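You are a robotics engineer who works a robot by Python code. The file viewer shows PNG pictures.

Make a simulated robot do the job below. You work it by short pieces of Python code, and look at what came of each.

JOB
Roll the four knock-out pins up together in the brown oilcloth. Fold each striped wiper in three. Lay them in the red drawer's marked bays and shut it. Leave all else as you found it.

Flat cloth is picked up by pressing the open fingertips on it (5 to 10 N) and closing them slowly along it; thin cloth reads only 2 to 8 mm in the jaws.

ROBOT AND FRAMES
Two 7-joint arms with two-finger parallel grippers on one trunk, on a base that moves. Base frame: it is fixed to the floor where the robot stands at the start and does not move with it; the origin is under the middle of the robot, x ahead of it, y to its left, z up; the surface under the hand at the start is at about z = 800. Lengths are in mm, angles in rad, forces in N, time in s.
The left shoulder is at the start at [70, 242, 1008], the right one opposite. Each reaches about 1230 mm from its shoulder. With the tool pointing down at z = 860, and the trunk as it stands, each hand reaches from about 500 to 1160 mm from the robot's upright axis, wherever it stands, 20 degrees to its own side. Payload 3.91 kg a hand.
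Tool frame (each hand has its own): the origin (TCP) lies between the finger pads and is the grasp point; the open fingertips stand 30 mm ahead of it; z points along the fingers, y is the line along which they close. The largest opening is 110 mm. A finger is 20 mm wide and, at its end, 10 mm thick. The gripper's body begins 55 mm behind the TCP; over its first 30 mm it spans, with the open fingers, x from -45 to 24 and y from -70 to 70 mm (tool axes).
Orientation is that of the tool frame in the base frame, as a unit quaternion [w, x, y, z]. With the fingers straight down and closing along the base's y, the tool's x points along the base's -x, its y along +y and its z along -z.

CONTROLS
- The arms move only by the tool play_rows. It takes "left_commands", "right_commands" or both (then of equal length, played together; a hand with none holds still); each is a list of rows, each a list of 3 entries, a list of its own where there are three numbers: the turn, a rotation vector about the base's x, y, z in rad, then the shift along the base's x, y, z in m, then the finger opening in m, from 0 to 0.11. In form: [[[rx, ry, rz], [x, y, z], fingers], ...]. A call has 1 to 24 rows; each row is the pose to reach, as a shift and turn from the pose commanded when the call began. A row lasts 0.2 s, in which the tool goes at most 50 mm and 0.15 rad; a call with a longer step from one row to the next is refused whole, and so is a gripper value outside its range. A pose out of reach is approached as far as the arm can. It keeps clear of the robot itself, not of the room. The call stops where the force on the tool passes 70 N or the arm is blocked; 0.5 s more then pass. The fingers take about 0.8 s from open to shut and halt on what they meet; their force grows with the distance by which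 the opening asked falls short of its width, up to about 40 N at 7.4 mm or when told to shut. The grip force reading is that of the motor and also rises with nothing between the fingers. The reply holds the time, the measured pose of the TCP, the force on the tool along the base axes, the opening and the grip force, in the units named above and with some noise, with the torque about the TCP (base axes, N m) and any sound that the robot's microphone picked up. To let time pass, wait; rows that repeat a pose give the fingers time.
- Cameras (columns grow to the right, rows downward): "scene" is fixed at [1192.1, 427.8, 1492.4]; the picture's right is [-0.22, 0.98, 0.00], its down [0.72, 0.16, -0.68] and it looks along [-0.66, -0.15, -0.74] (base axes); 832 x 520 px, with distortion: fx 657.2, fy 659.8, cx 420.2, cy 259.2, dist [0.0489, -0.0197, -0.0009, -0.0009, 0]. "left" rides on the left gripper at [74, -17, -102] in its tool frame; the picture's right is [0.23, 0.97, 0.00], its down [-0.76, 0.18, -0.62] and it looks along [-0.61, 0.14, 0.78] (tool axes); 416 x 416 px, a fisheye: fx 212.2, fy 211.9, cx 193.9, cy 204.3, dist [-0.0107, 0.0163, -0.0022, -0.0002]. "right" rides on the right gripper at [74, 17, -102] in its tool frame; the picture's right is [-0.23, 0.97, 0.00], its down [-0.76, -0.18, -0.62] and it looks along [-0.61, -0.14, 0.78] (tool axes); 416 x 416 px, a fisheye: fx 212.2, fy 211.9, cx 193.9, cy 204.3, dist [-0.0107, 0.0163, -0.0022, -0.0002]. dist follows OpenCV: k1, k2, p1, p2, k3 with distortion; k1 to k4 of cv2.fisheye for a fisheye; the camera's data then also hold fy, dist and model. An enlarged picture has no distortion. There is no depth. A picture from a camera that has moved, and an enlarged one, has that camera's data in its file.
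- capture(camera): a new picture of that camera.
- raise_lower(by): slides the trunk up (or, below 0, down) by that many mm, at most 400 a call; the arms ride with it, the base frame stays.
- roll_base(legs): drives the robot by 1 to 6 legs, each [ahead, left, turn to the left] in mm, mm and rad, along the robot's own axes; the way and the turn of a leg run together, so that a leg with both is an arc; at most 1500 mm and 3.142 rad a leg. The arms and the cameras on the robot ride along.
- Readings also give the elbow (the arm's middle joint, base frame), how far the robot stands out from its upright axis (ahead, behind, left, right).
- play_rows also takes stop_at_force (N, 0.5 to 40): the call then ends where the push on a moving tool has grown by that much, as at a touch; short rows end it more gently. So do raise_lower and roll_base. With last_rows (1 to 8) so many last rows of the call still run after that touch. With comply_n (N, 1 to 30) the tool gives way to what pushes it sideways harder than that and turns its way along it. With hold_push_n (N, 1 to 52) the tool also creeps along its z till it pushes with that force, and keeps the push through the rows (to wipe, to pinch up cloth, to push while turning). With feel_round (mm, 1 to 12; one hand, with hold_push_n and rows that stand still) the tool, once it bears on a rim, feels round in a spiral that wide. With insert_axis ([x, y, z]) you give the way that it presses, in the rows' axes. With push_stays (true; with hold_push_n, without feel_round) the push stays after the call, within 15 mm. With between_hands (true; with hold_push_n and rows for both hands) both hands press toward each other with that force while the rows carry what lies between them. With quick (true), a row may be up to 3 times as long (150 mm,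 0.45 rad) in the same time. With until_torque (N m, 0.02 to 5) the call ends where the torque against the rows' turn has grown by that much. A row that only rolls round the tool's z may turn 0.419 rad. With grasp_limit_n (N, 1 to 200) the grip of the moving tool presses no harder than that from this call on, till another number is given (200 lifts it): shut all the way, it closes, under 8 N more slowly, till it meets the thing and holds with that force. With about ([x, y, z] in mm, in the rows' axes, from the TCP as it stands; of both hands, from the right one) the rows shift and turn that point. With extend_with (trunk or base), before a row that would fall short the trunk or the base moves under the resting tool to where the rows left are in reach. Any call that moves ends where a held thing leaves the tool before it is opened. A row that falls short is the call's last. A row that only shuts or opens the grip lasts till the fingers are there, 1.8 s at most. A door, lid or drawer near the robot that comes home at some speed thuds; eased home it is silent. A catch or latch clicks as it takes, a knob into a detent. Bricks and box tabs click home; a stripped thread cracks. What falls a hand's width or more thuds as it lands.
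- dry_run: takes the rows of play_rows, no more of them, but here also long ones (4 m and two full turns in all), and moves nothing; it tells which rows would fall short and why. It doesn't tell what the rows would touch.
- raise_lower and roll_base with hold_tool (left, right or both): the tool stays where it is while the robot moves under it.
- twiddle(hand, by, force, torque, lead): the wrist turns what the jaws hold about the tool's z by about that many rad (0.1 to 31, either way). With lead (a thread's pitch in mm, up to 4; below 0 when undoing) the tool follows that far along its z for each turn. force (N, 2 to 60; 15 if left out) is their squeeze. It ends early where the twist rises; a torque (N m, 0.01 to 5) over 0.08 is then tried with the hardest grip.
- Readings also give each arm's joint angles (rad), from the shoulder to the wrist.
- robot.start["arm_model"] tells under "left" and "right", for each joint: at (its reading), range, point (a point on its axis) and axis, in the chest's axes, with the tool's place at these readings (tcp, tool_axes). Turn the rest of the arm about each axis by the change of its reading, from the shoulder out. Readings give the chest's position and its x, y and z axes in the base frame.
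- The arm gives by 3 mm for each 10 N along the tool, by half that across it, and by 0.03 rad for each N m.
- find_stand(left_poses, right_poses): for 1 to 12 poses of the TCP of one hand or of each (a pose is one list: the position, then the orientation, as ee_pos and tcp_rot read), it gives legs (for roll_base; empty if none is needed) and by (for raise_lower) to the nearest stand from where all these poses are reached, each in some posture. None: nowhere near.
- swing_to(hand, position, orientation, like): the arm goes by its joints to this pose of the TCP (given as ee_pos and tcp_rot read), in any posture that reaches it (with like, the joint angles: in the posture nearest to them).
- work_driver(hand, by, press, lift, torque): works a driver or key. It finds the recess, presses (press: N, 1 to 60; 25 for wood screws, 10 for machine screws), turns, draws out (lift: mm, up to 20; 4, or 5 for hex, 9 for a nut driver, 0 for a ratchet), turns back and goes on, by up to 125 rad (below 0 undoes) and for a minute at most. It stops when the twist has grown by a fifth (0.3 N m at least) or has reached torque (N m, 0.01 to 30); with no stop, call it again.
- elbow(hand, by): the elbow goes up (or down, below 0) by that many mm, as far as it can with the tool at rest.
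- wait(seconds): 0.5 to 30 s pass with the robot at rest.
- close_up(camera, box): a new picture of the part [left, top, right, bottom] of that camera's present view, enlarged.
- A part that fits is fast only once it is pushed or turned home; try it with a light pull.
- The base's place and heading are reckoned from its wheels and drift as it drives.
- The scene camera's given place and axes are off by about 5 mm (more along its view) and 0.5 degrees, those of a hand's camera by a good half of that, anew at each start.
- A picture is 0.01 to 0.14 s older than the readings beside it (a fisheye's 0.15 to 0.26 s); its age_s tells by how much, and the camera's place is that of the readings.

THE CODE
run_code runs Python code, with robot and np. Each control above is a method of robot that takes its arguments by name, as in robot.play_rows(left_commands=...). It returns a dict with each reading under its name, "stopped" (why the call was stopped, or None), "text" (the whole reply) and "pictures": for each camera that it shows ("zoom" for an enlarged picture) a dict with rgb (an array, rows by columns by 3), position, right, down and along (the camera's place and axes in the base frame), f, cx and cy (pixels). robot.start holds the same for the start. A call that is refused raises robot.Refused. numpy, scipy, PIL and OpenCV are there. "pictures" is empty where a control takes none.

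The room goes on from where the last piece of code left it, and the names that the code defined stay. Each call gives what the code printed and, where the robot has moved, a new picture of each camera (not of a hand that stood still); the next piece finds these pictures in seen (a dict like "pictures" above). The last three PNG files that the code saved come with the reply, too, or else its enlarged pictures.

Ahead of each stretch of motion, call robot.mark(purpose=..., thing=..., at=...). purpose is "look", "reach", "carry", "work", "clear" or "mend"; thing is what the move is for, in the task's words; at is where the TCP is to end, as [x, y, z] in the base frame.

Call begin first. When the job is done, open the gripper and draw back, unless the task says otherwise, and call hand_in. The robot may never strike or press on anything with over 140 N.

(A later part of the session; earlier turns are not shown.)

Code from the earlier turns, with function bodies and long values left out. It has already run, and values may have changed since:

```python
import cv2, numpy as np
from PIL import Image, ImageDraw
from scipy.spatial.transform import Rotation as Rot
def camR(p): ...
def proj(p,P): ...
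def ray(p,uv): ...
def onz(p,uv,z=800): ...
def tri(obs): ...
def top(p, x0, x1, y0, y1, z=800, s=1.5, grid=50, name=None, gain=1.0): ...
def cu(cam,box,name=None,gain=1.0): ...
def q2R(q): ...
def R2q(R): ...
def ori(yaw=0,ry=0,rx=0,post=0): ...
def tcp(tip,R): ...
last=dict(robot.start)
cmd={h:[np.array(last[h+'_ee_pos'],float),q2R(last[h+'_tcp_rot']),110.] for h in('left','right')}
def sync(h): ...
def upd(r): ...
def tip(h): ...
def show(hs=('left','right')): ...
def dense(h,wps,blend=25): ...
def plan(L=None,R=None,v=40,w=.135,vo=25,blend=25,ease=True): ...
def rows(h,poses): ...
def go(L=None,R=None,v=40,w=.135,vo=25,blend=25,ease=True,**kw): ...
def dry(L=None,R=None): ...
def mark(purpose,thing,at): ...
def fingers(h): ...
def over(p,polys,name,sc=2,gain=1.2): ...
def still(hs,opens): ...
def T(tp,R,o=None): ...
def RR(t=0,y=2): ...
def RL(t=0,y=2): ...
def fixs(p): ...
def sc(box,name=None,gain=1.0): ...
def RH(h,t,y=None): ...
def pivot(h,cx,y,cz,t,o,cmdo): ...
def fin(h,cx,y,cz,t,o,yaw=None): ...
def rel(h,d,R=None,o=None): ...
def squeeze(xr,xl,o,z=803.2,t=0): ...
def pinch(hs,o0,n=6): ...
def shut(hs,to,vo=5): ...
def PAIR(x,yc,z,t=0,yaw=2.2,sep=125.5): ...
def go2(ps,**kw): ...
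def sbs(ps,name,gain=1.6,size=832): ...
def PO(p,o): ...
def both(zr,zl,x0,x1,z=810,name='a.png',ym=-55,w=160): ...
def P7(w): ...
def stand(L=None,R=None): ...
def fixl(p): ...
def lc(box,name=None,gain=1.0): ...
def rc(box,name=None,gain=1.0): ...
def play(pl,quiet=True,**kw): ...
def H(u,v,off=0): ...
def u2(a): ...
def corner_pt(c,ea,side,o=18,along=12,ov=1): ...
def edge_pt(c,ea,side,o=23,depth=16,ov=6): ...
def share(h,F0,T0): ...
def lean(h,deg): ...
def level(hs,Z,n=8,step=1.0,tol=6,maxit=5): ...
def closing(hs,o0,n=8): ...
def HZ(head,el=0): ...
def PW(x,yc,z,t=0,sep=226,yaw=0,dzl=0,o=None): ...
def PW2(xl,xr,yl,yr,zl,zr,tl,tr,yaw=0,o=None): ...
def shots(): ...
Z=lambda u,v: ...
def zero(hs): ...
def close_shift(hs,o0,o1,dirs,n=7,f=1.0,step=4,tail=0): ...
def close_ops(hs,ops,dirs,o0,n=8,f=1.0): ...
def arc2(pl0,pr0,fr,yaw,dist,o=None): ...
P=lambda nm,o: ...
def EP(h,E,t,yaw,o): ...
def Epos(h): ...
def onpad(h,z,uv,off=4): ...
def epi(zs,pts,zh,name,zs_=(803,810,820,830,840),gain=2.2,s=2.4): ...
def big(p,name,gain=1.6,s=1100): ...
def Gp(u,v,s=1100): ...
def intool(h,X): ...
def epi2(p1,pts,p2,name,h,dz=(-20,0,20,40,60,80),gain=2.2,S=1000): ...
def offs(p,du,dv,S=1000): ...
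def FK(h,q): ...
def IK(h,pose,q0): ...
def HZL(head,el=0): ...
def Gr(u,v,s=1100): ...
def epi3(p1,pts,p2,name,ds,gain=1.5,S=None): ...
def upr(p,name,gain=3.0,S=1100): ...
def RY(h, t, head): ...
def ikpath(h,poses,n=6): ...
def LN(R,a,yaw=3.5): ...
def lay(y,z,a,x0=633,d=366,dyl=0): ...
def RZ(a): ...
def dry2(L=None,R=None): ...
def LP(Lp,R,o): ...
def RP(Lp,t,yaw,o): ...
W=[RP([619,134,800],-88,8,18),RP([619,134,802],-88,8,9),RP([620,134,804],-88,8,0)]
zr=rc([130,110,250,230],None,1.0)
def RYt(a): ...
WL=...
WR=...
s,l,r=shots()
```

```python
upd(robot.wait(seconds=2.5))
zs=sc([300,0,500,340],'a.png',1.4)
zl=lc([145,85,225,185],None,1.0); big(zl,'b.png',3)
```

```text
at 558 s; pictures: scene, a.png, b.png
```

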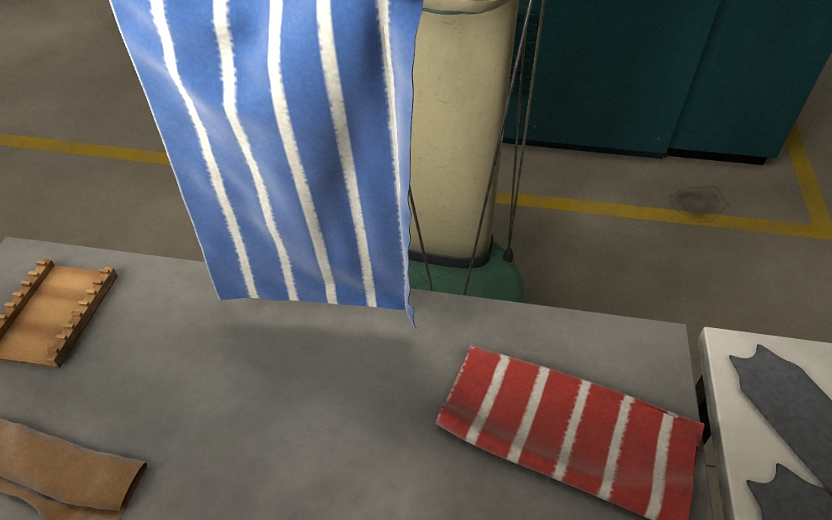

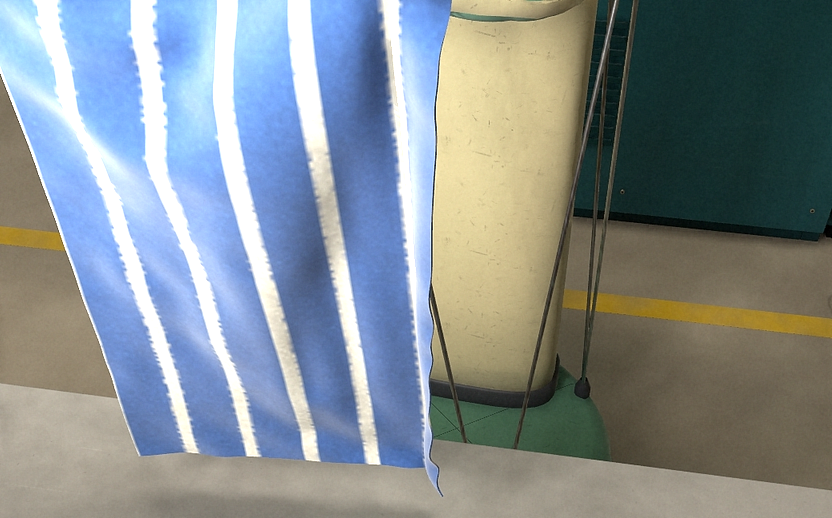

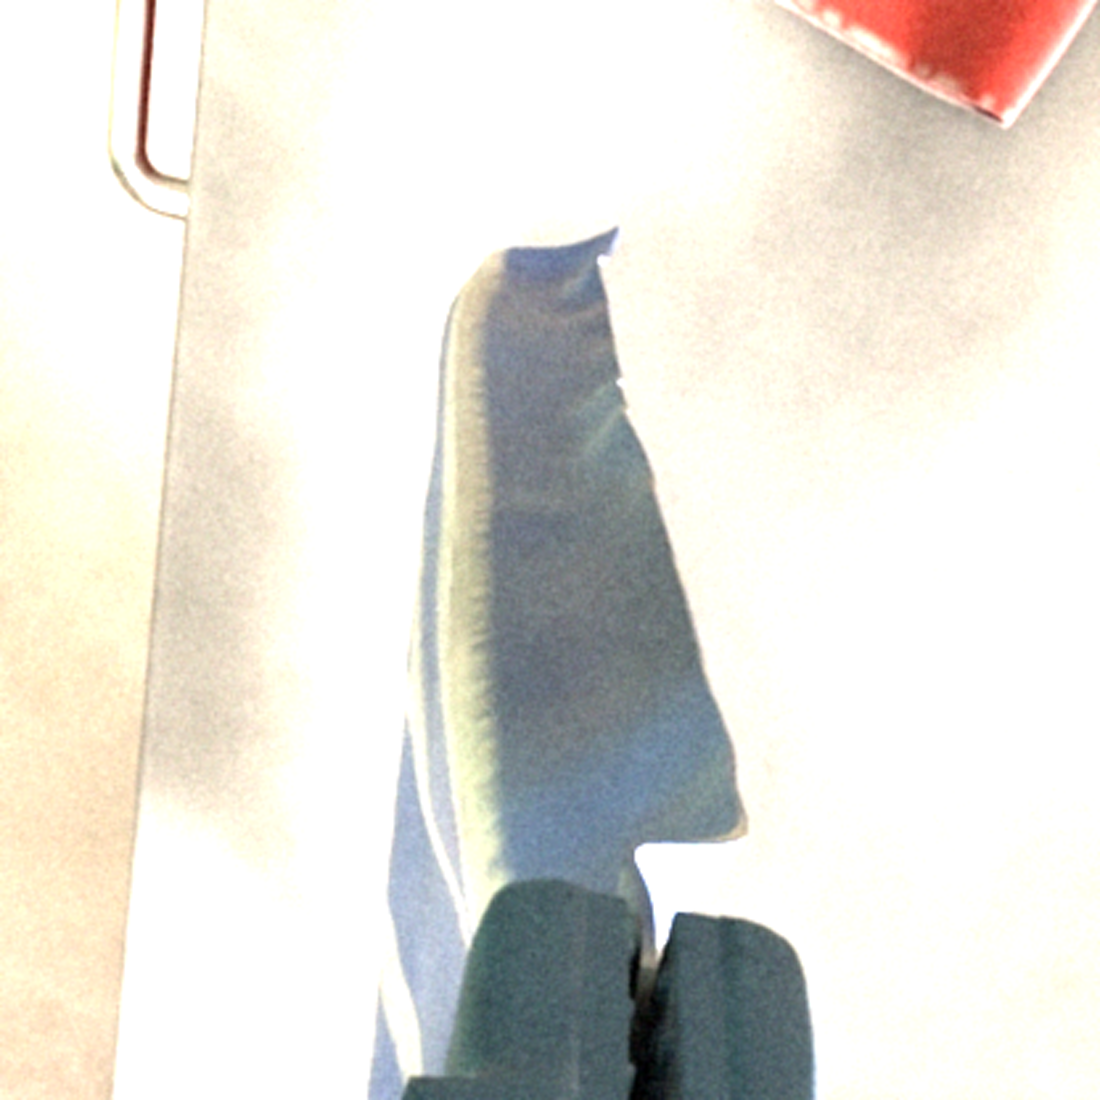

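```python
s,l,r=shots(); P('K',tri([(s,(218,298)),(r,(201.5,88))]))
U=u2(3.5); V=u2(93.5); E0=np.array([636.,200,800])   # bench front edge at lane centre
def LANE(sx,z,t,dy=0,sep=239,dl=8,o=0,ry=4):
    c=E0+U*sx+V*dy+[0,0,z]
    a=RL(t,3.5).apply([0,0,1])
    return T(c+V*sep/2-a*dl,RL(t,3.5)*RYt(ry),o),T(c-V*sep/2,RR(t,3.5),o)
ps=[LANE(20,440,0,15),LANE(-22,415,4,32),LANE(-22,372,5,34),LANE(25,366,5,16),LANE(70,335,6,2)]
print(dry2([p[0] for p in ps],[p[1] for p in ps]))
mark('carry','blue striped wiper: lay it out from the bench edge',ps[-1][0][0])
go2(ps,v=[26,18,16,16,18],blend=15)
upd(robot.wait(seconds=.5)); show()
zs=sc([230,120,480,340],'a.png',1.4)
zl=lc([110,40,270,200],None,1.0); big(zl,'b.png',2)
```

```text
K [734.   69.5 841.4] [3.9, 3.9]
every row is in reach
left tcp [ 702.1  324.5 1172.8] tip [ 699.   326.4 1143. ] F [0.4, 0.8, 0.1] open 1.9 gf 38.9 q [ 1.64  0.78 -1.51  2.22  1.76 -1.7  -0.07] err [-0.4  0.8  0.1]
right tcp [ 715.8   87.1 1164.7] tip [ 712.8   86.9 1134.9] F [-0.3, -0.4, -0.1] open 1.9 gf 40.7 q [ 1.52  0.78 -1.4   2.2   1.71 -1.72 -0.2 ] err [-0.4 -0.1 -0.1]
at 563 s; pictures: scene, right, left, a.png, b.png
```

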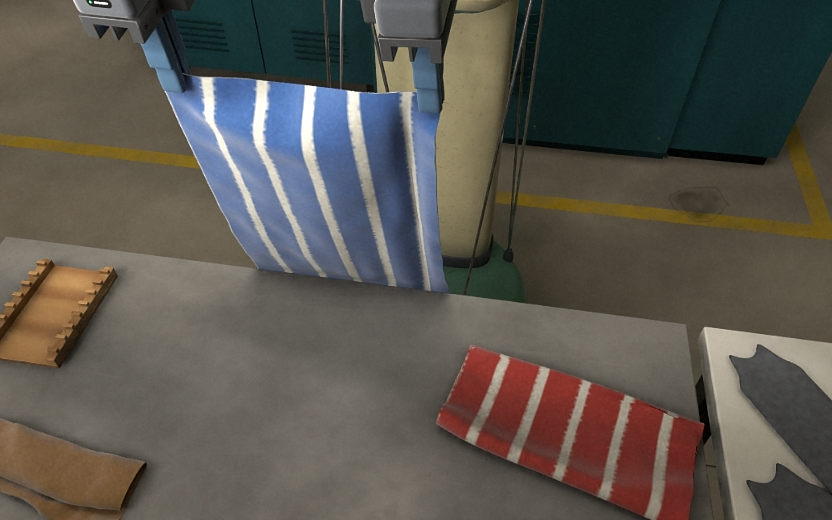

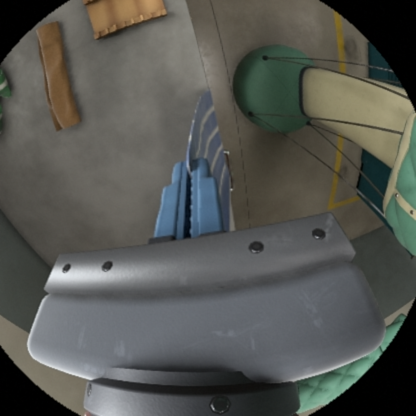

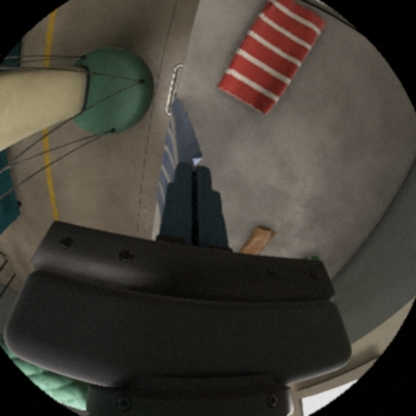

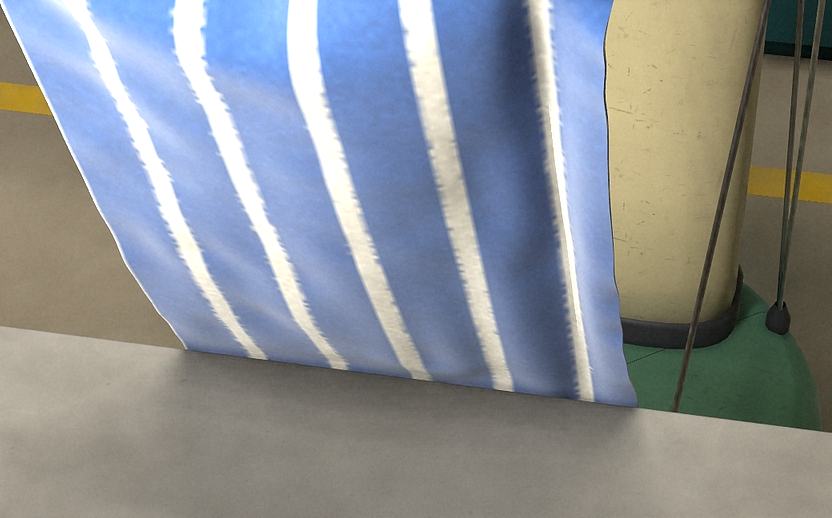

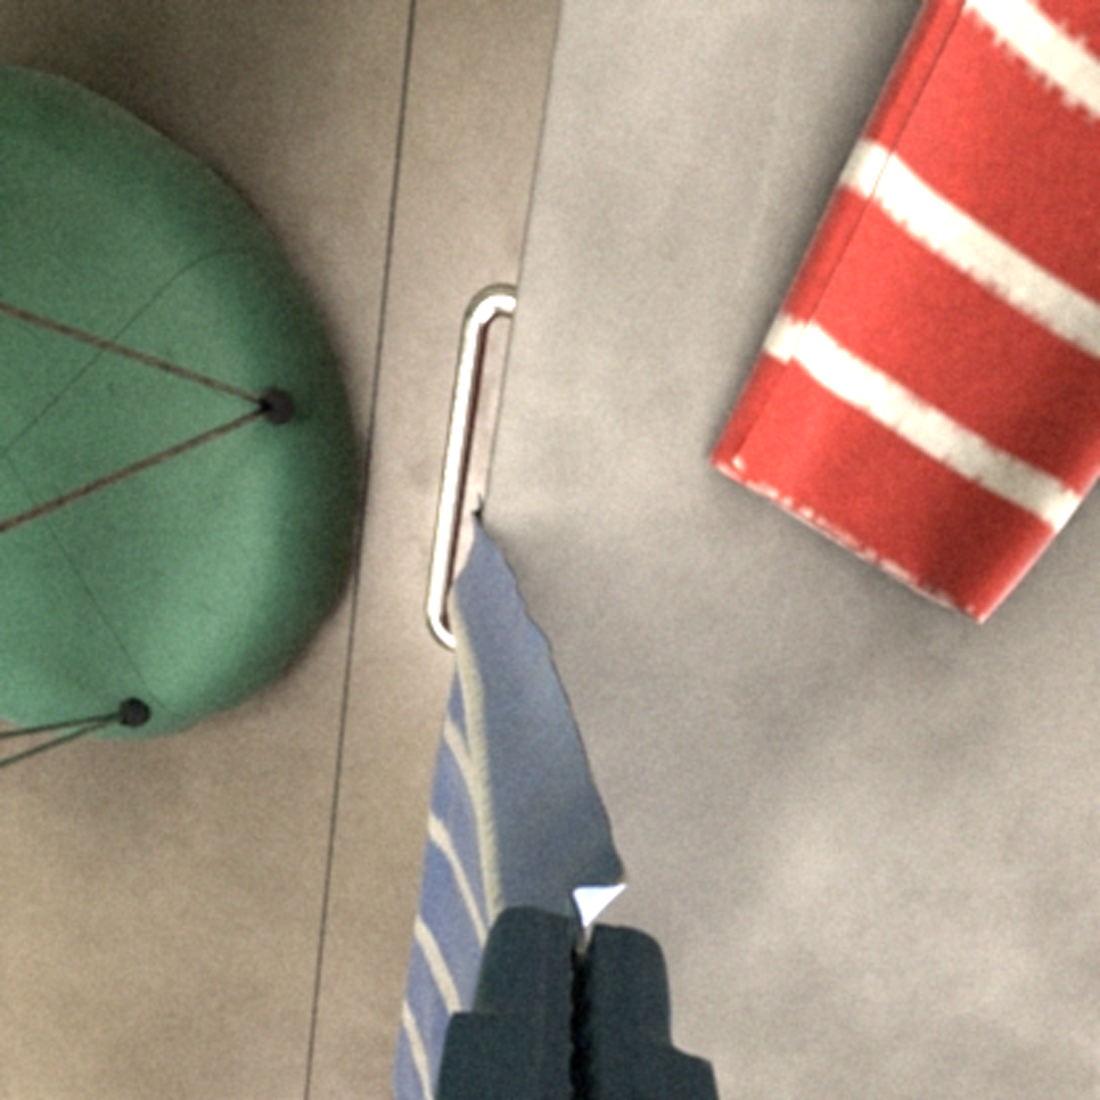

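```python
ps=[LANE(130,268,8,-3),LANE(210,190,10,-7),LANE(288,118,12,-10)]
mark('carry','blue striped wiper: lay it out from the bench edge',ps[-1][0][0])
go2(ps,v=24,blend=15)
upd(robot.wait(seconds=.5)); show()
s,l,r=shots()
top(s,560,1000,0,420,z=802,s=2,grid=50,name='a.png',gain=1.4); sbs([l,r],'b.png')
```

```text
left tcp [925.2 325.5 955. ] tip [918.9 327.2 925.7] F [0.9, 0.6, 0.3] open 1.9 gf 38.8 q [ 1.42  0.59 -1.64  1.59  1.58 -1.57 -0.51] err [ 0.4  0.2 -0.1]
right tcp [937.7  88.8 947. ] tip [931.6  88.4 917.6] F [-0.4, -0.3, -0.4] open 1.9 gf 39.9 q [ 1.33  0.58 -1.53  1.56  1.52 -1.6  -0.65] err [ 0.1  0.1 -0.3]
at 567 s; pictures: scene, right, left, a.png, b.png
```

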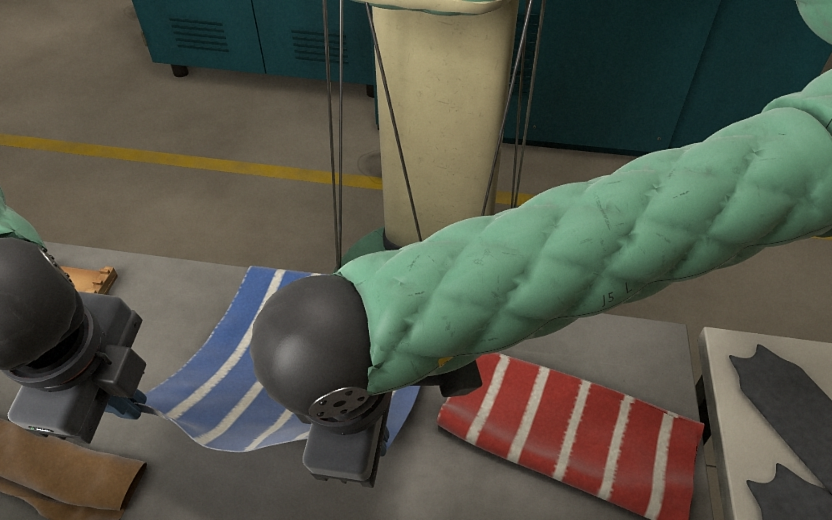

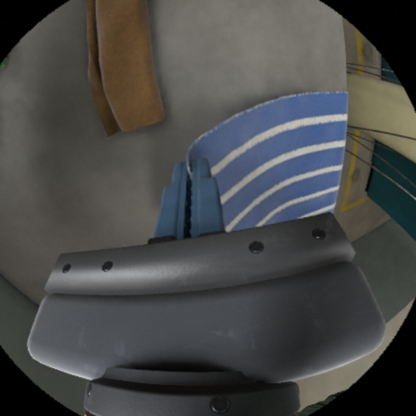

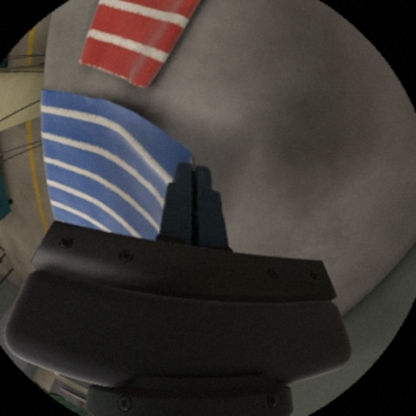

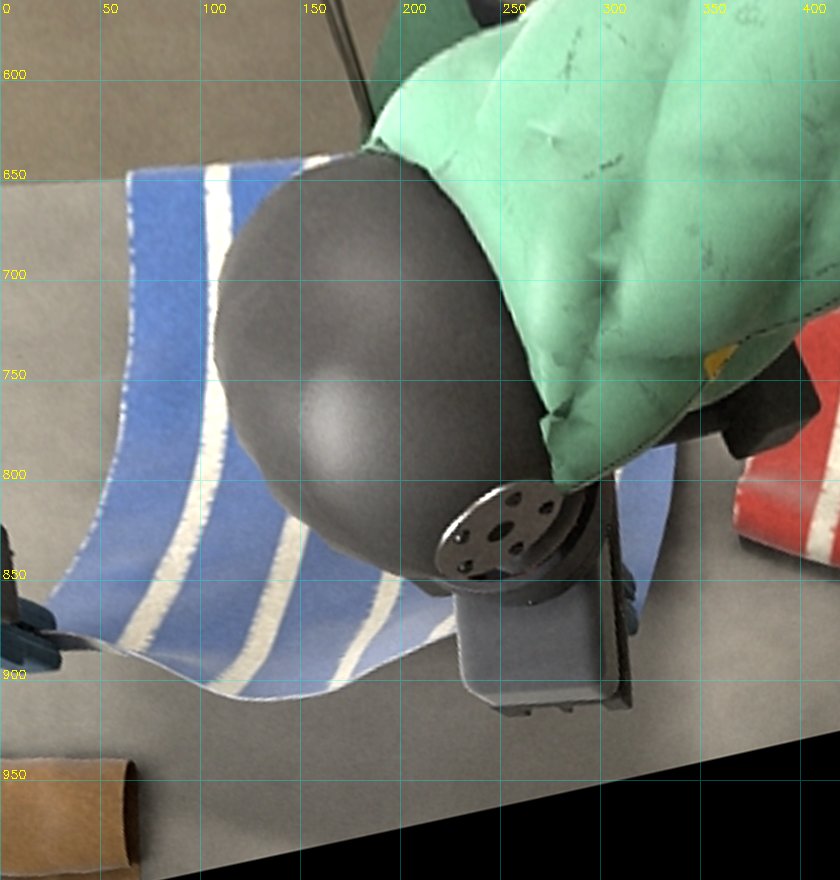

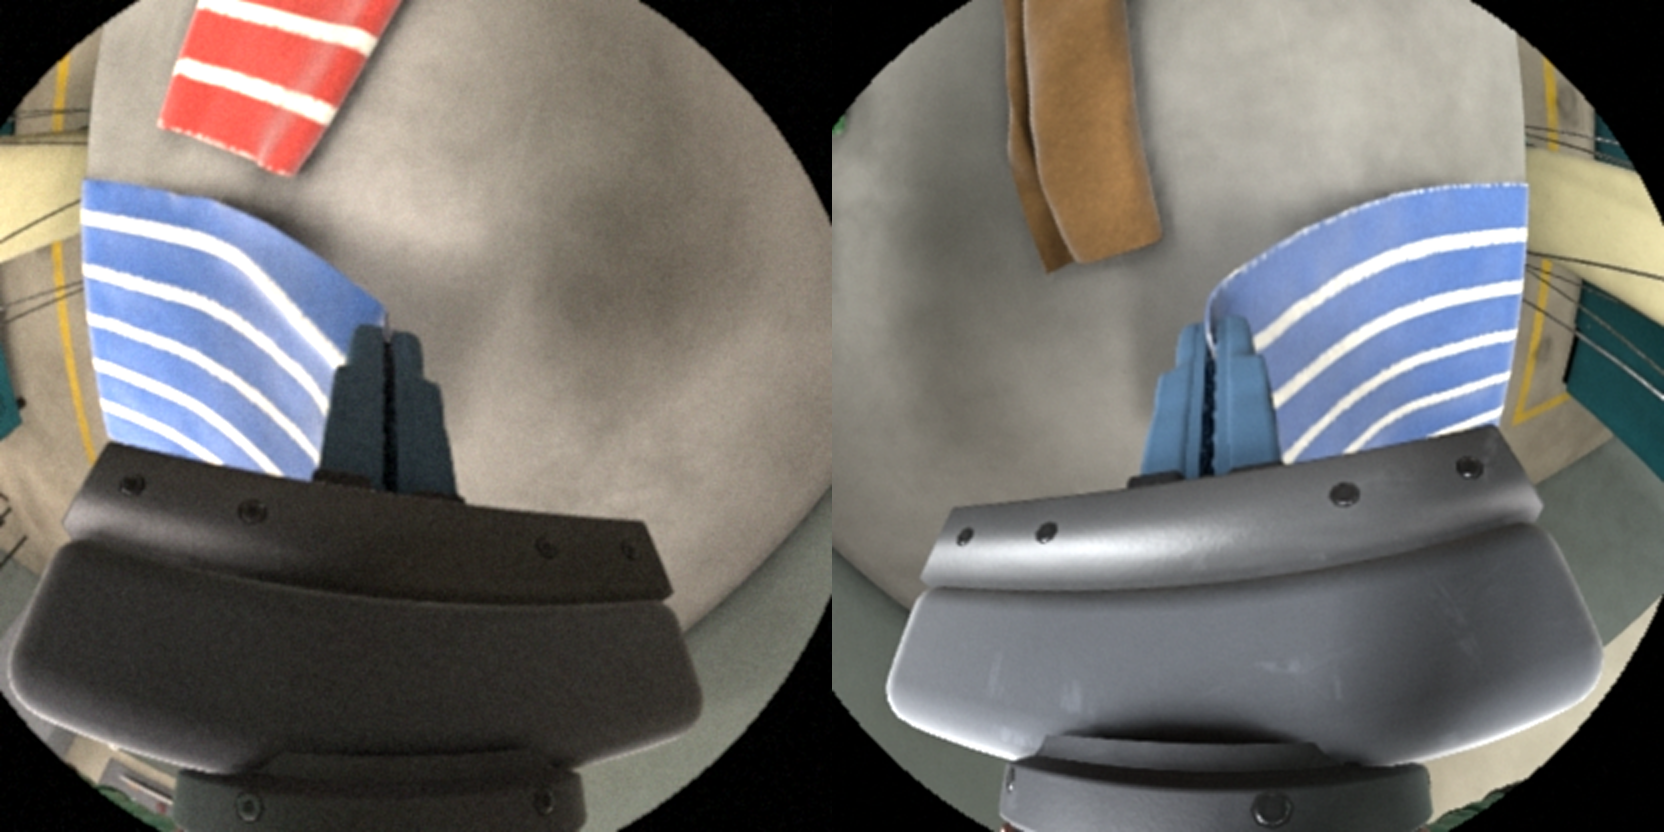

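```python
def LANE2(sx,z,t,dy=0,sep=239,dsl=0,dzl=0,o=0,ry=4,yaw=3.5):
    c=E0+U*sx+V*dy+[0,0,z]
    return T(c+V*sep/2+U*dsl+[0,0,dzl],RL(t,yaw)*RYt(ry),o),T(c-V*sep/2,RR(t,yaw),o)
ps=[LANE2(330,85,17,-10,dsl=5,dzl=4),LANE2(366,60,20,-10,dsl=7,dzl=2)]
print(dry2([p[0] for p in ps],[p[1] for p in ps]))
mark('carry','blue striped wiper: lay it out from the bench edge',ps[-1][0][0])
go2(ps,v=16,blend=15)
upd(robot.wait(seconds=.5)); show()
s,l,r=shots()
zs=sc([230,230,470,380],None,1.4)
top(zs,590,720,30,370,z=802,s=4,grid=20,name='a.png',gain=1.4); sbs([l,r],'b.png')
```

```text
every row is in reach
left tcp [1012.3  330.8  889.9] tip [1001.9  332.2  861.8] F [0.3, 0.5, 0.1] open 1.9 gf 38.1 q [ 1.36  0.43 -1.65  1.19  1.65 -1.62 -0.76] err [ 0.3  0.2 -0.2]
right tcp [1019.7   94.1  887.7] tip [1009.5   93.4  859.5] F [-0.3, -0.1, -0.3] open 1.9 gf 40.2 q [ 1.3   0.4  -1.54  1.16  1.59 -1.66 -0.87] err [ 0.2  0.4 -0.5]
at 571 s; pictures: scene, right, left, a.png, b.png
```

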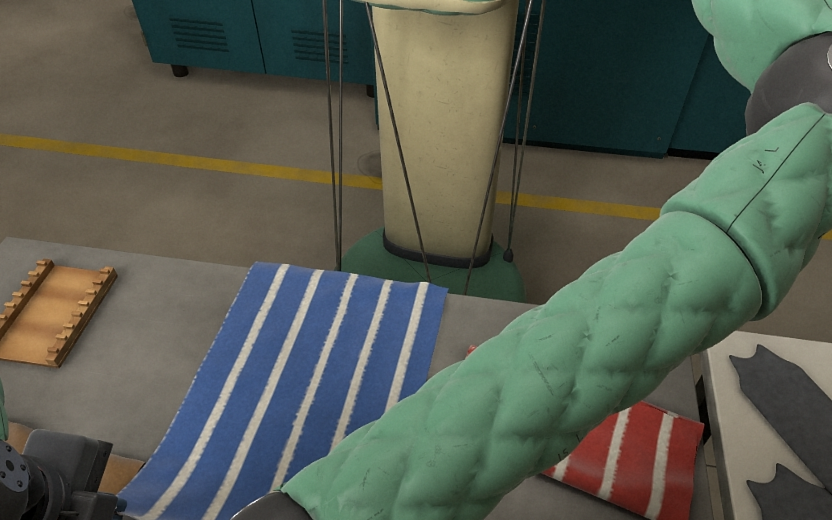

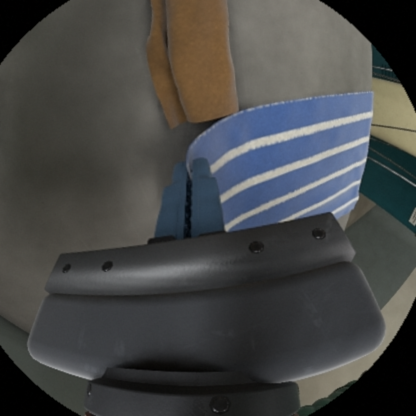

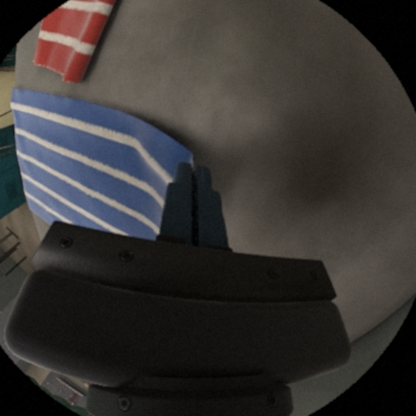

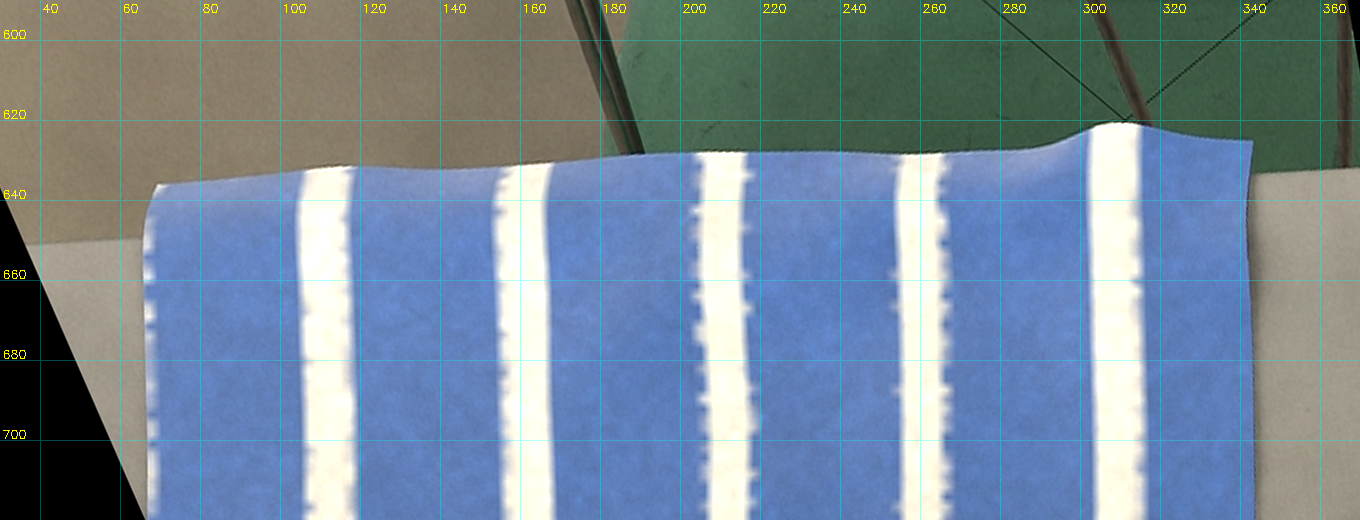

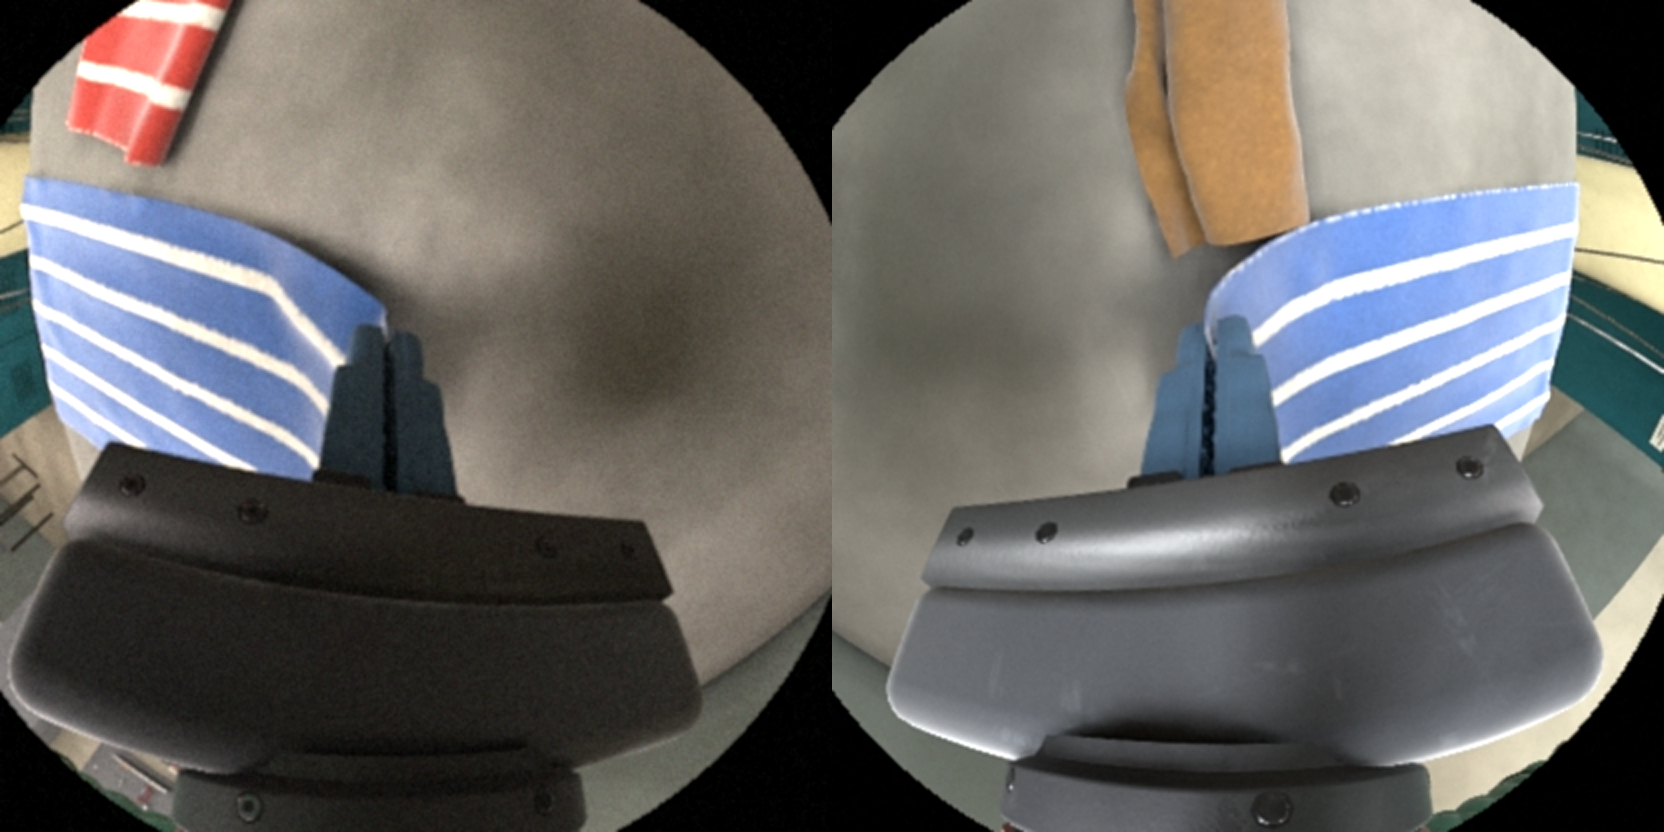

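```python
ps=[LANE2(335,90,15,-10,dsl=4,dzl=6),LANE2(285,116,0,-10,dzl=8),LANE2(232,108,-18,-10,dsl=-3,dzl=7),LANE2(188,70,-35,-10,dsl=-6,dzl=4),LANE2(164,36,-45,-10,dsl=-7,dzl=1),LANE2(158,22,-48,-10,dsl=-8)]
print(dry2([p[0] for p in ps],[p[1] for p in ps]))
mark('work','blue striped wiper: fold the far third back',ps[-1][0][0])
go2(ps,v=[22,22,22,20,16,10],w=.1,blend=15)
upd(robot.wait(seconds=.5)); show()
s,l,r=shots()
top(s,580,960,0,420,z=806,s=2.5,grid=50,name='a.png',gain=1.4); sbs([l,r],'b.png')
```

```text
every row is in reach
left tcp [756.5 315.1 842.7] tip [778.4 318.6 822.5] F [0.4, 1.1, 0.3] open 1.9 gf 38.7 q [ 1.23  0.69 -1.95  2.18  0.17 -1.52  0.3 ] err [-0.5  0.1  0.7]
right tcp [779.3  78.7 841.9] tip [801.6  80.1 821.9] F [0.7, -0.2, 0.6] open 1.9 gf 40.2 q [ 1.06  0.81 -1.74  2.16  0.09 -1.29  0.06] err [-0.1 -0.3 -0.2]
at 575 s; pictures: scene, right, left, a.png, b.png
```

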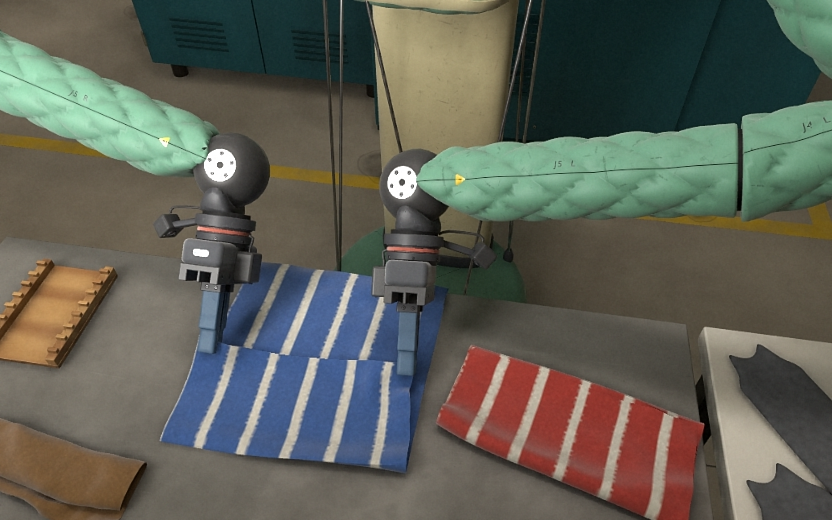

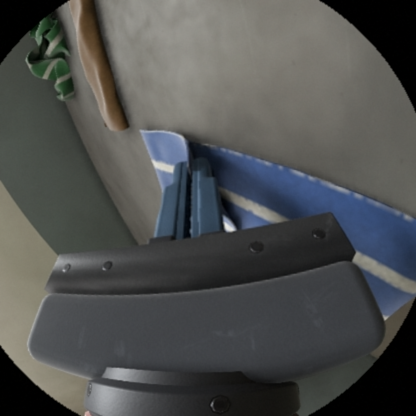

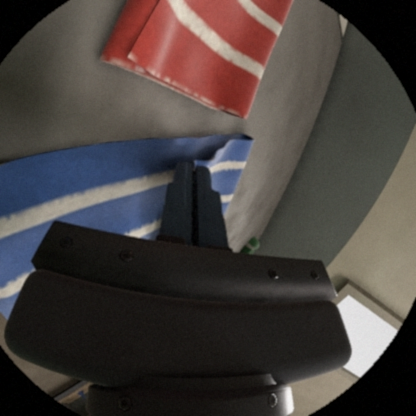

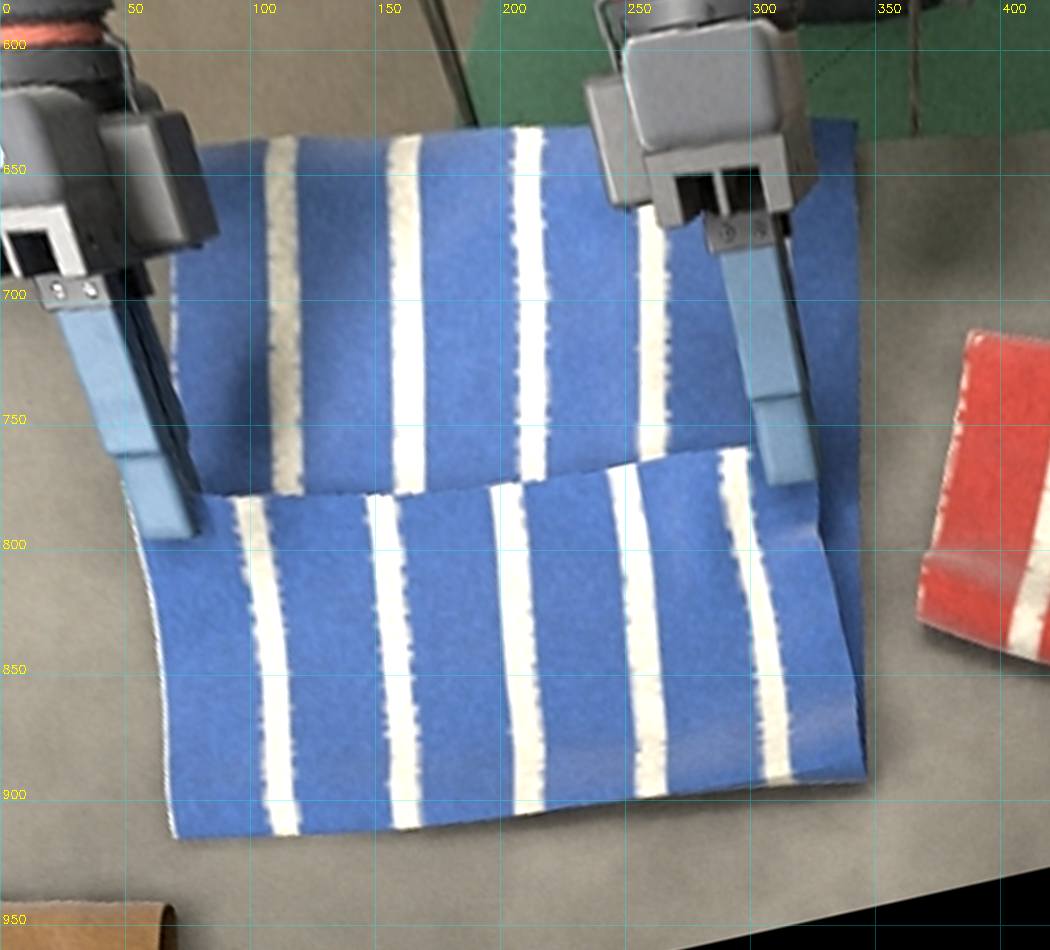

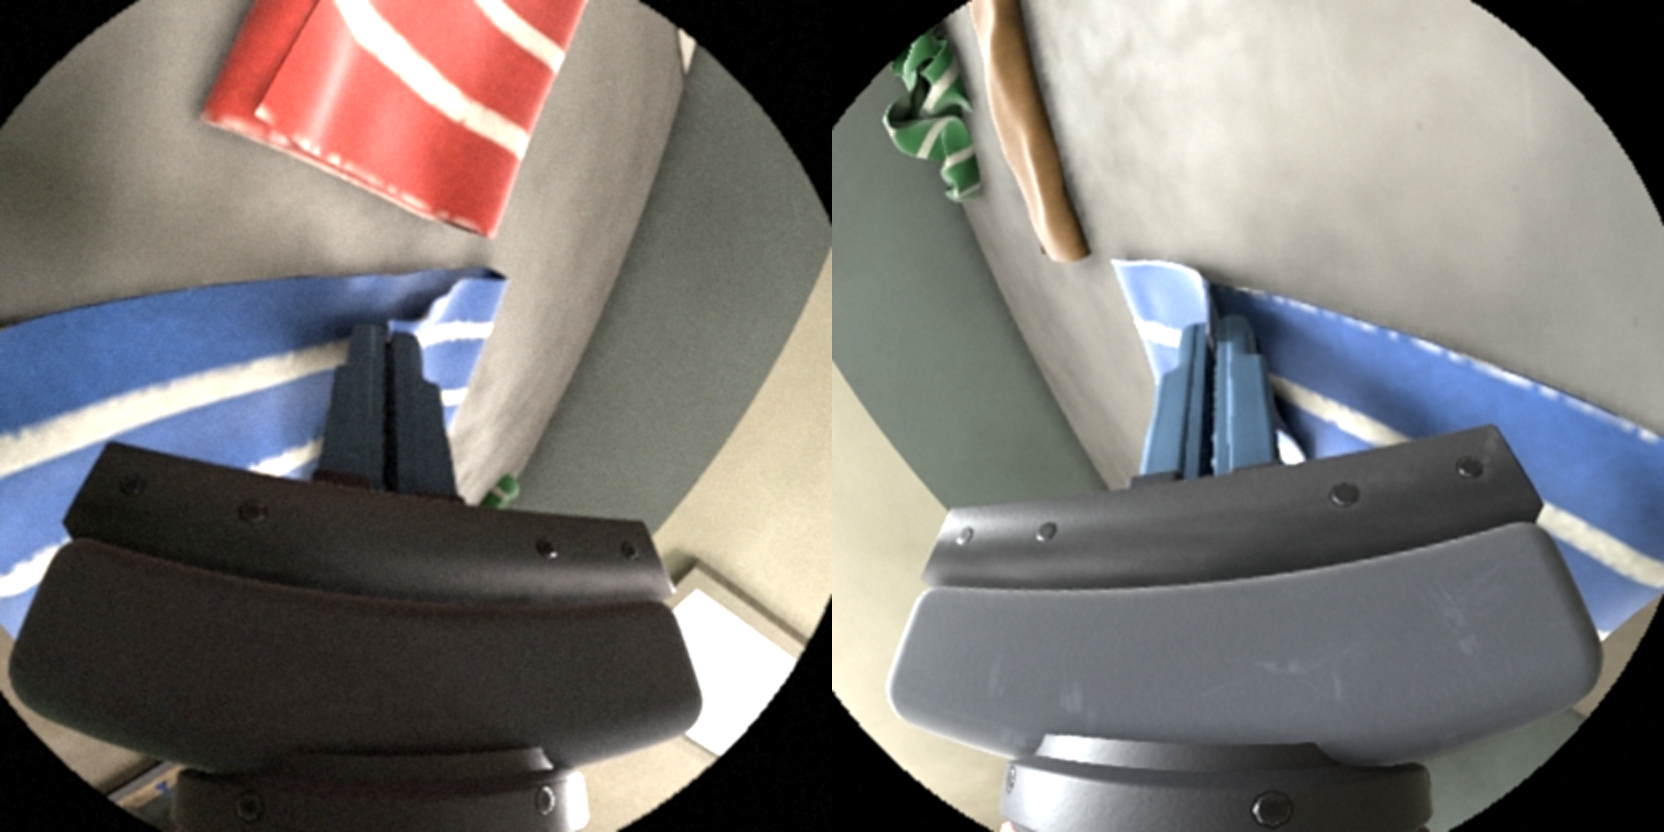

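```python
Rl,Rr=cmd['left'][1],cmd['right'][1]
pl0=cmd['left'][0]+[10,9,-1]; pr0=cmd['right'][0]+[-7,7,-1]
go(L=[(pl0,Rl,0)],R=[(pr0,Rr,0)],v=7,ease=False)
al,ar=Rl.apply([0,0,1]),Rr.apply([0,0,1])
mark('clear','blue striped wiper',pl0-40*al)
go(L=[(pl0,Rl,12)],R=[(pr0,Rr,12)],vo=6,ease=False)
WL=[(pl0-30*al,Rl,14),T([690,322,856],RL(-56,-2),24),EP('left',[612,322,826],-70,-6,34)]
WR=[(pr0-30*ar,Rr,14),T([705,88,856],RR(-56,3),24),EP('right',[622,87,826],-70,4,34)]
print(dry2(WL,WR))
mark('reach','blue striped wiper: corners of the near short edge',WL[-1][0])
go(L=WL,R=WR,v=[12,28,24],w=.1,blend=15)
upd(robot.wait(seconds=.5)); show()
s,l,r=shots()
top(s,580,960,0,420,z=806,s=2.5,grid=50,name='a.png',gain=1.4)
zl=lc([100,80,290,250],None,1.0); zr=rc([100,80,290,250],None,1.0); sbs([zl,zr],'b.png')
```

```text
every row is in reach
left tcp [577.5 325.4 821. ] tip [605.5 322.6 810.6] F [0.7, 0.6, 0.1] open 33.7 gf 0.1 q [ 0.96  0.77 -2.14  2.35 -0.67 -1.67  0.32] err [-0.7 -0.2  0.7]
right tcp [587.6  84.4 820.8] tip [615.7  86.4 810.4] F [1.2, -0.6, 1.0] open 33.7 gf 0.1 q [ 0.81  0.81 -1.96  2.34 -0.7  -1.61  0.23] err [-0.5 -0.2  0.5]
at 580 s; pictures: scene, right, left, a.png, b.png
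```

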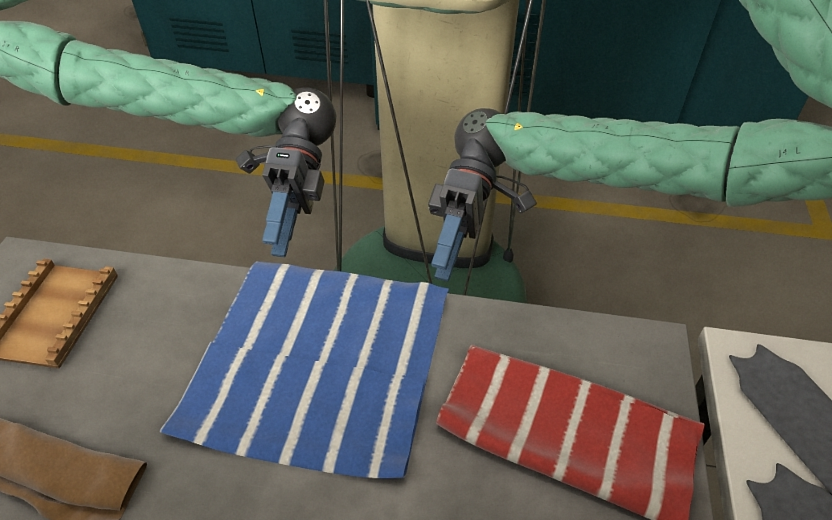

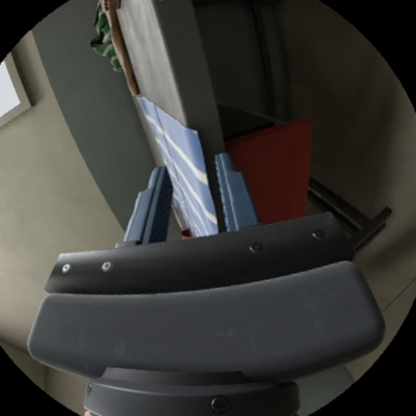

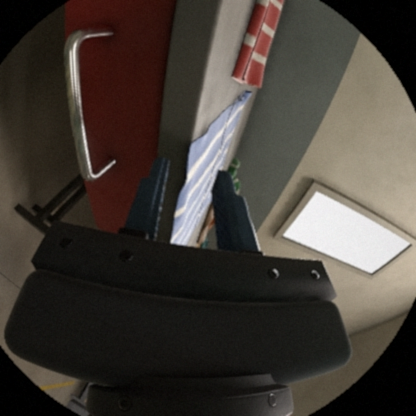

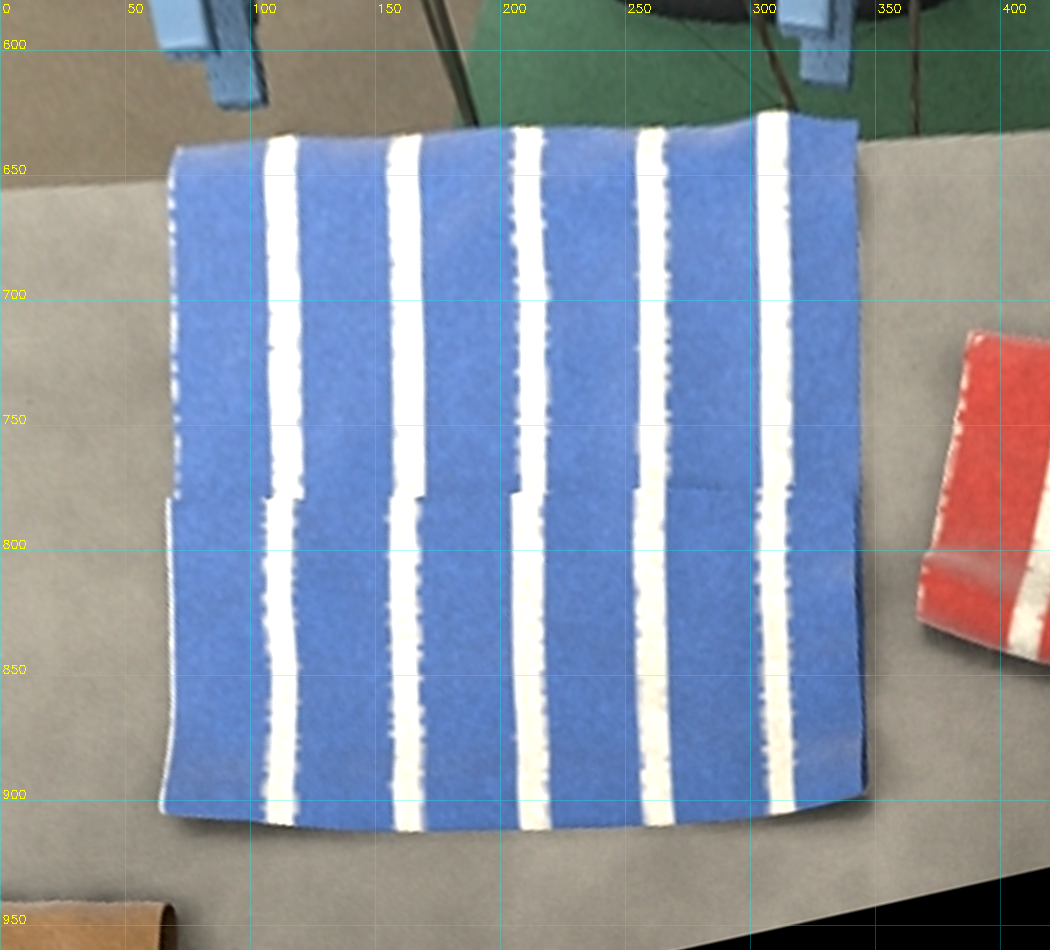

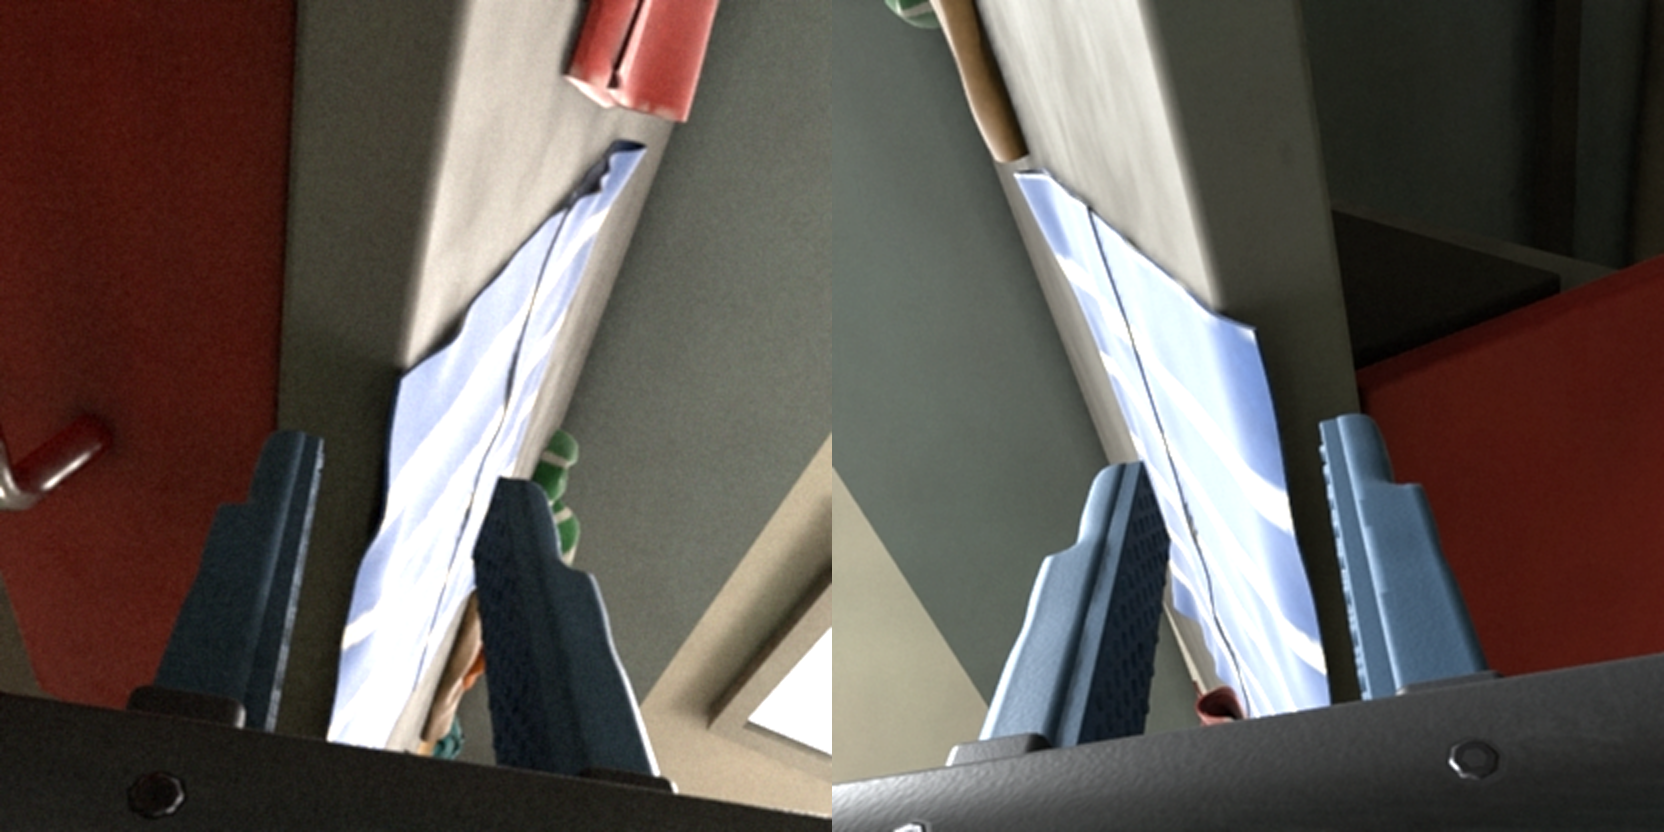

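```python
WL=[EP('left',[620,316,812],-72,-3,32),EP('left',[626,315,805],-72,-2,28),EP('left',[626.5,315,804],-72,-2,12),EP('left',[626.5,315,804],-72,-2,0)]
WR=[EP('right',[632,88,812],-72,4,32),EP('right',[640.5,89,805],-72,4,30),EP('right',[641,89,804],-72,4,12),EP('right',[641,89,804],-72,4,0)]
print(dry2(WL,WR))
mark('reach','blue striped wiper: corners of the near short edge',WL[-1][0])
go(L=WL,R=WR,v=9,vo=6,blend=3); go(L=[(None,None,0)],R=[(None,None,0)],ease=False)
upd(robot.wait(seconds=.5)); show()
zl=lc([130,110,260,230],None,1.0); zr=rc([130,110,260,230],None,1.0); sbs([zl,zr],'b.png')
zs=sc([230,230,470,330],'a.png',1.4)
```

```text
every row is in reach
left tcp [597.8 315.9 813.9] tip [626.3 314.9 804.5] F [0.6, 1.2, 0.2] open 1.9 gf 40.0 q [ 0.9   0.74 -2.06  2.3  -0.68 -1.7   0.31] err [-0.2 -0.1  0.6]
right tcp [612.1  86.6 813.2] tip [640.6  88.7 803.9] F [1.0, -0.2, 1.0] open 1.9 gf 10.9 q [ 0.82  0.79 -1.95  2.29 -0.7  -1.59  0.25] err [-0.4 -0.4 -0.1]
at 583 s; pictures: scene, right, left, b.png, a.png
```

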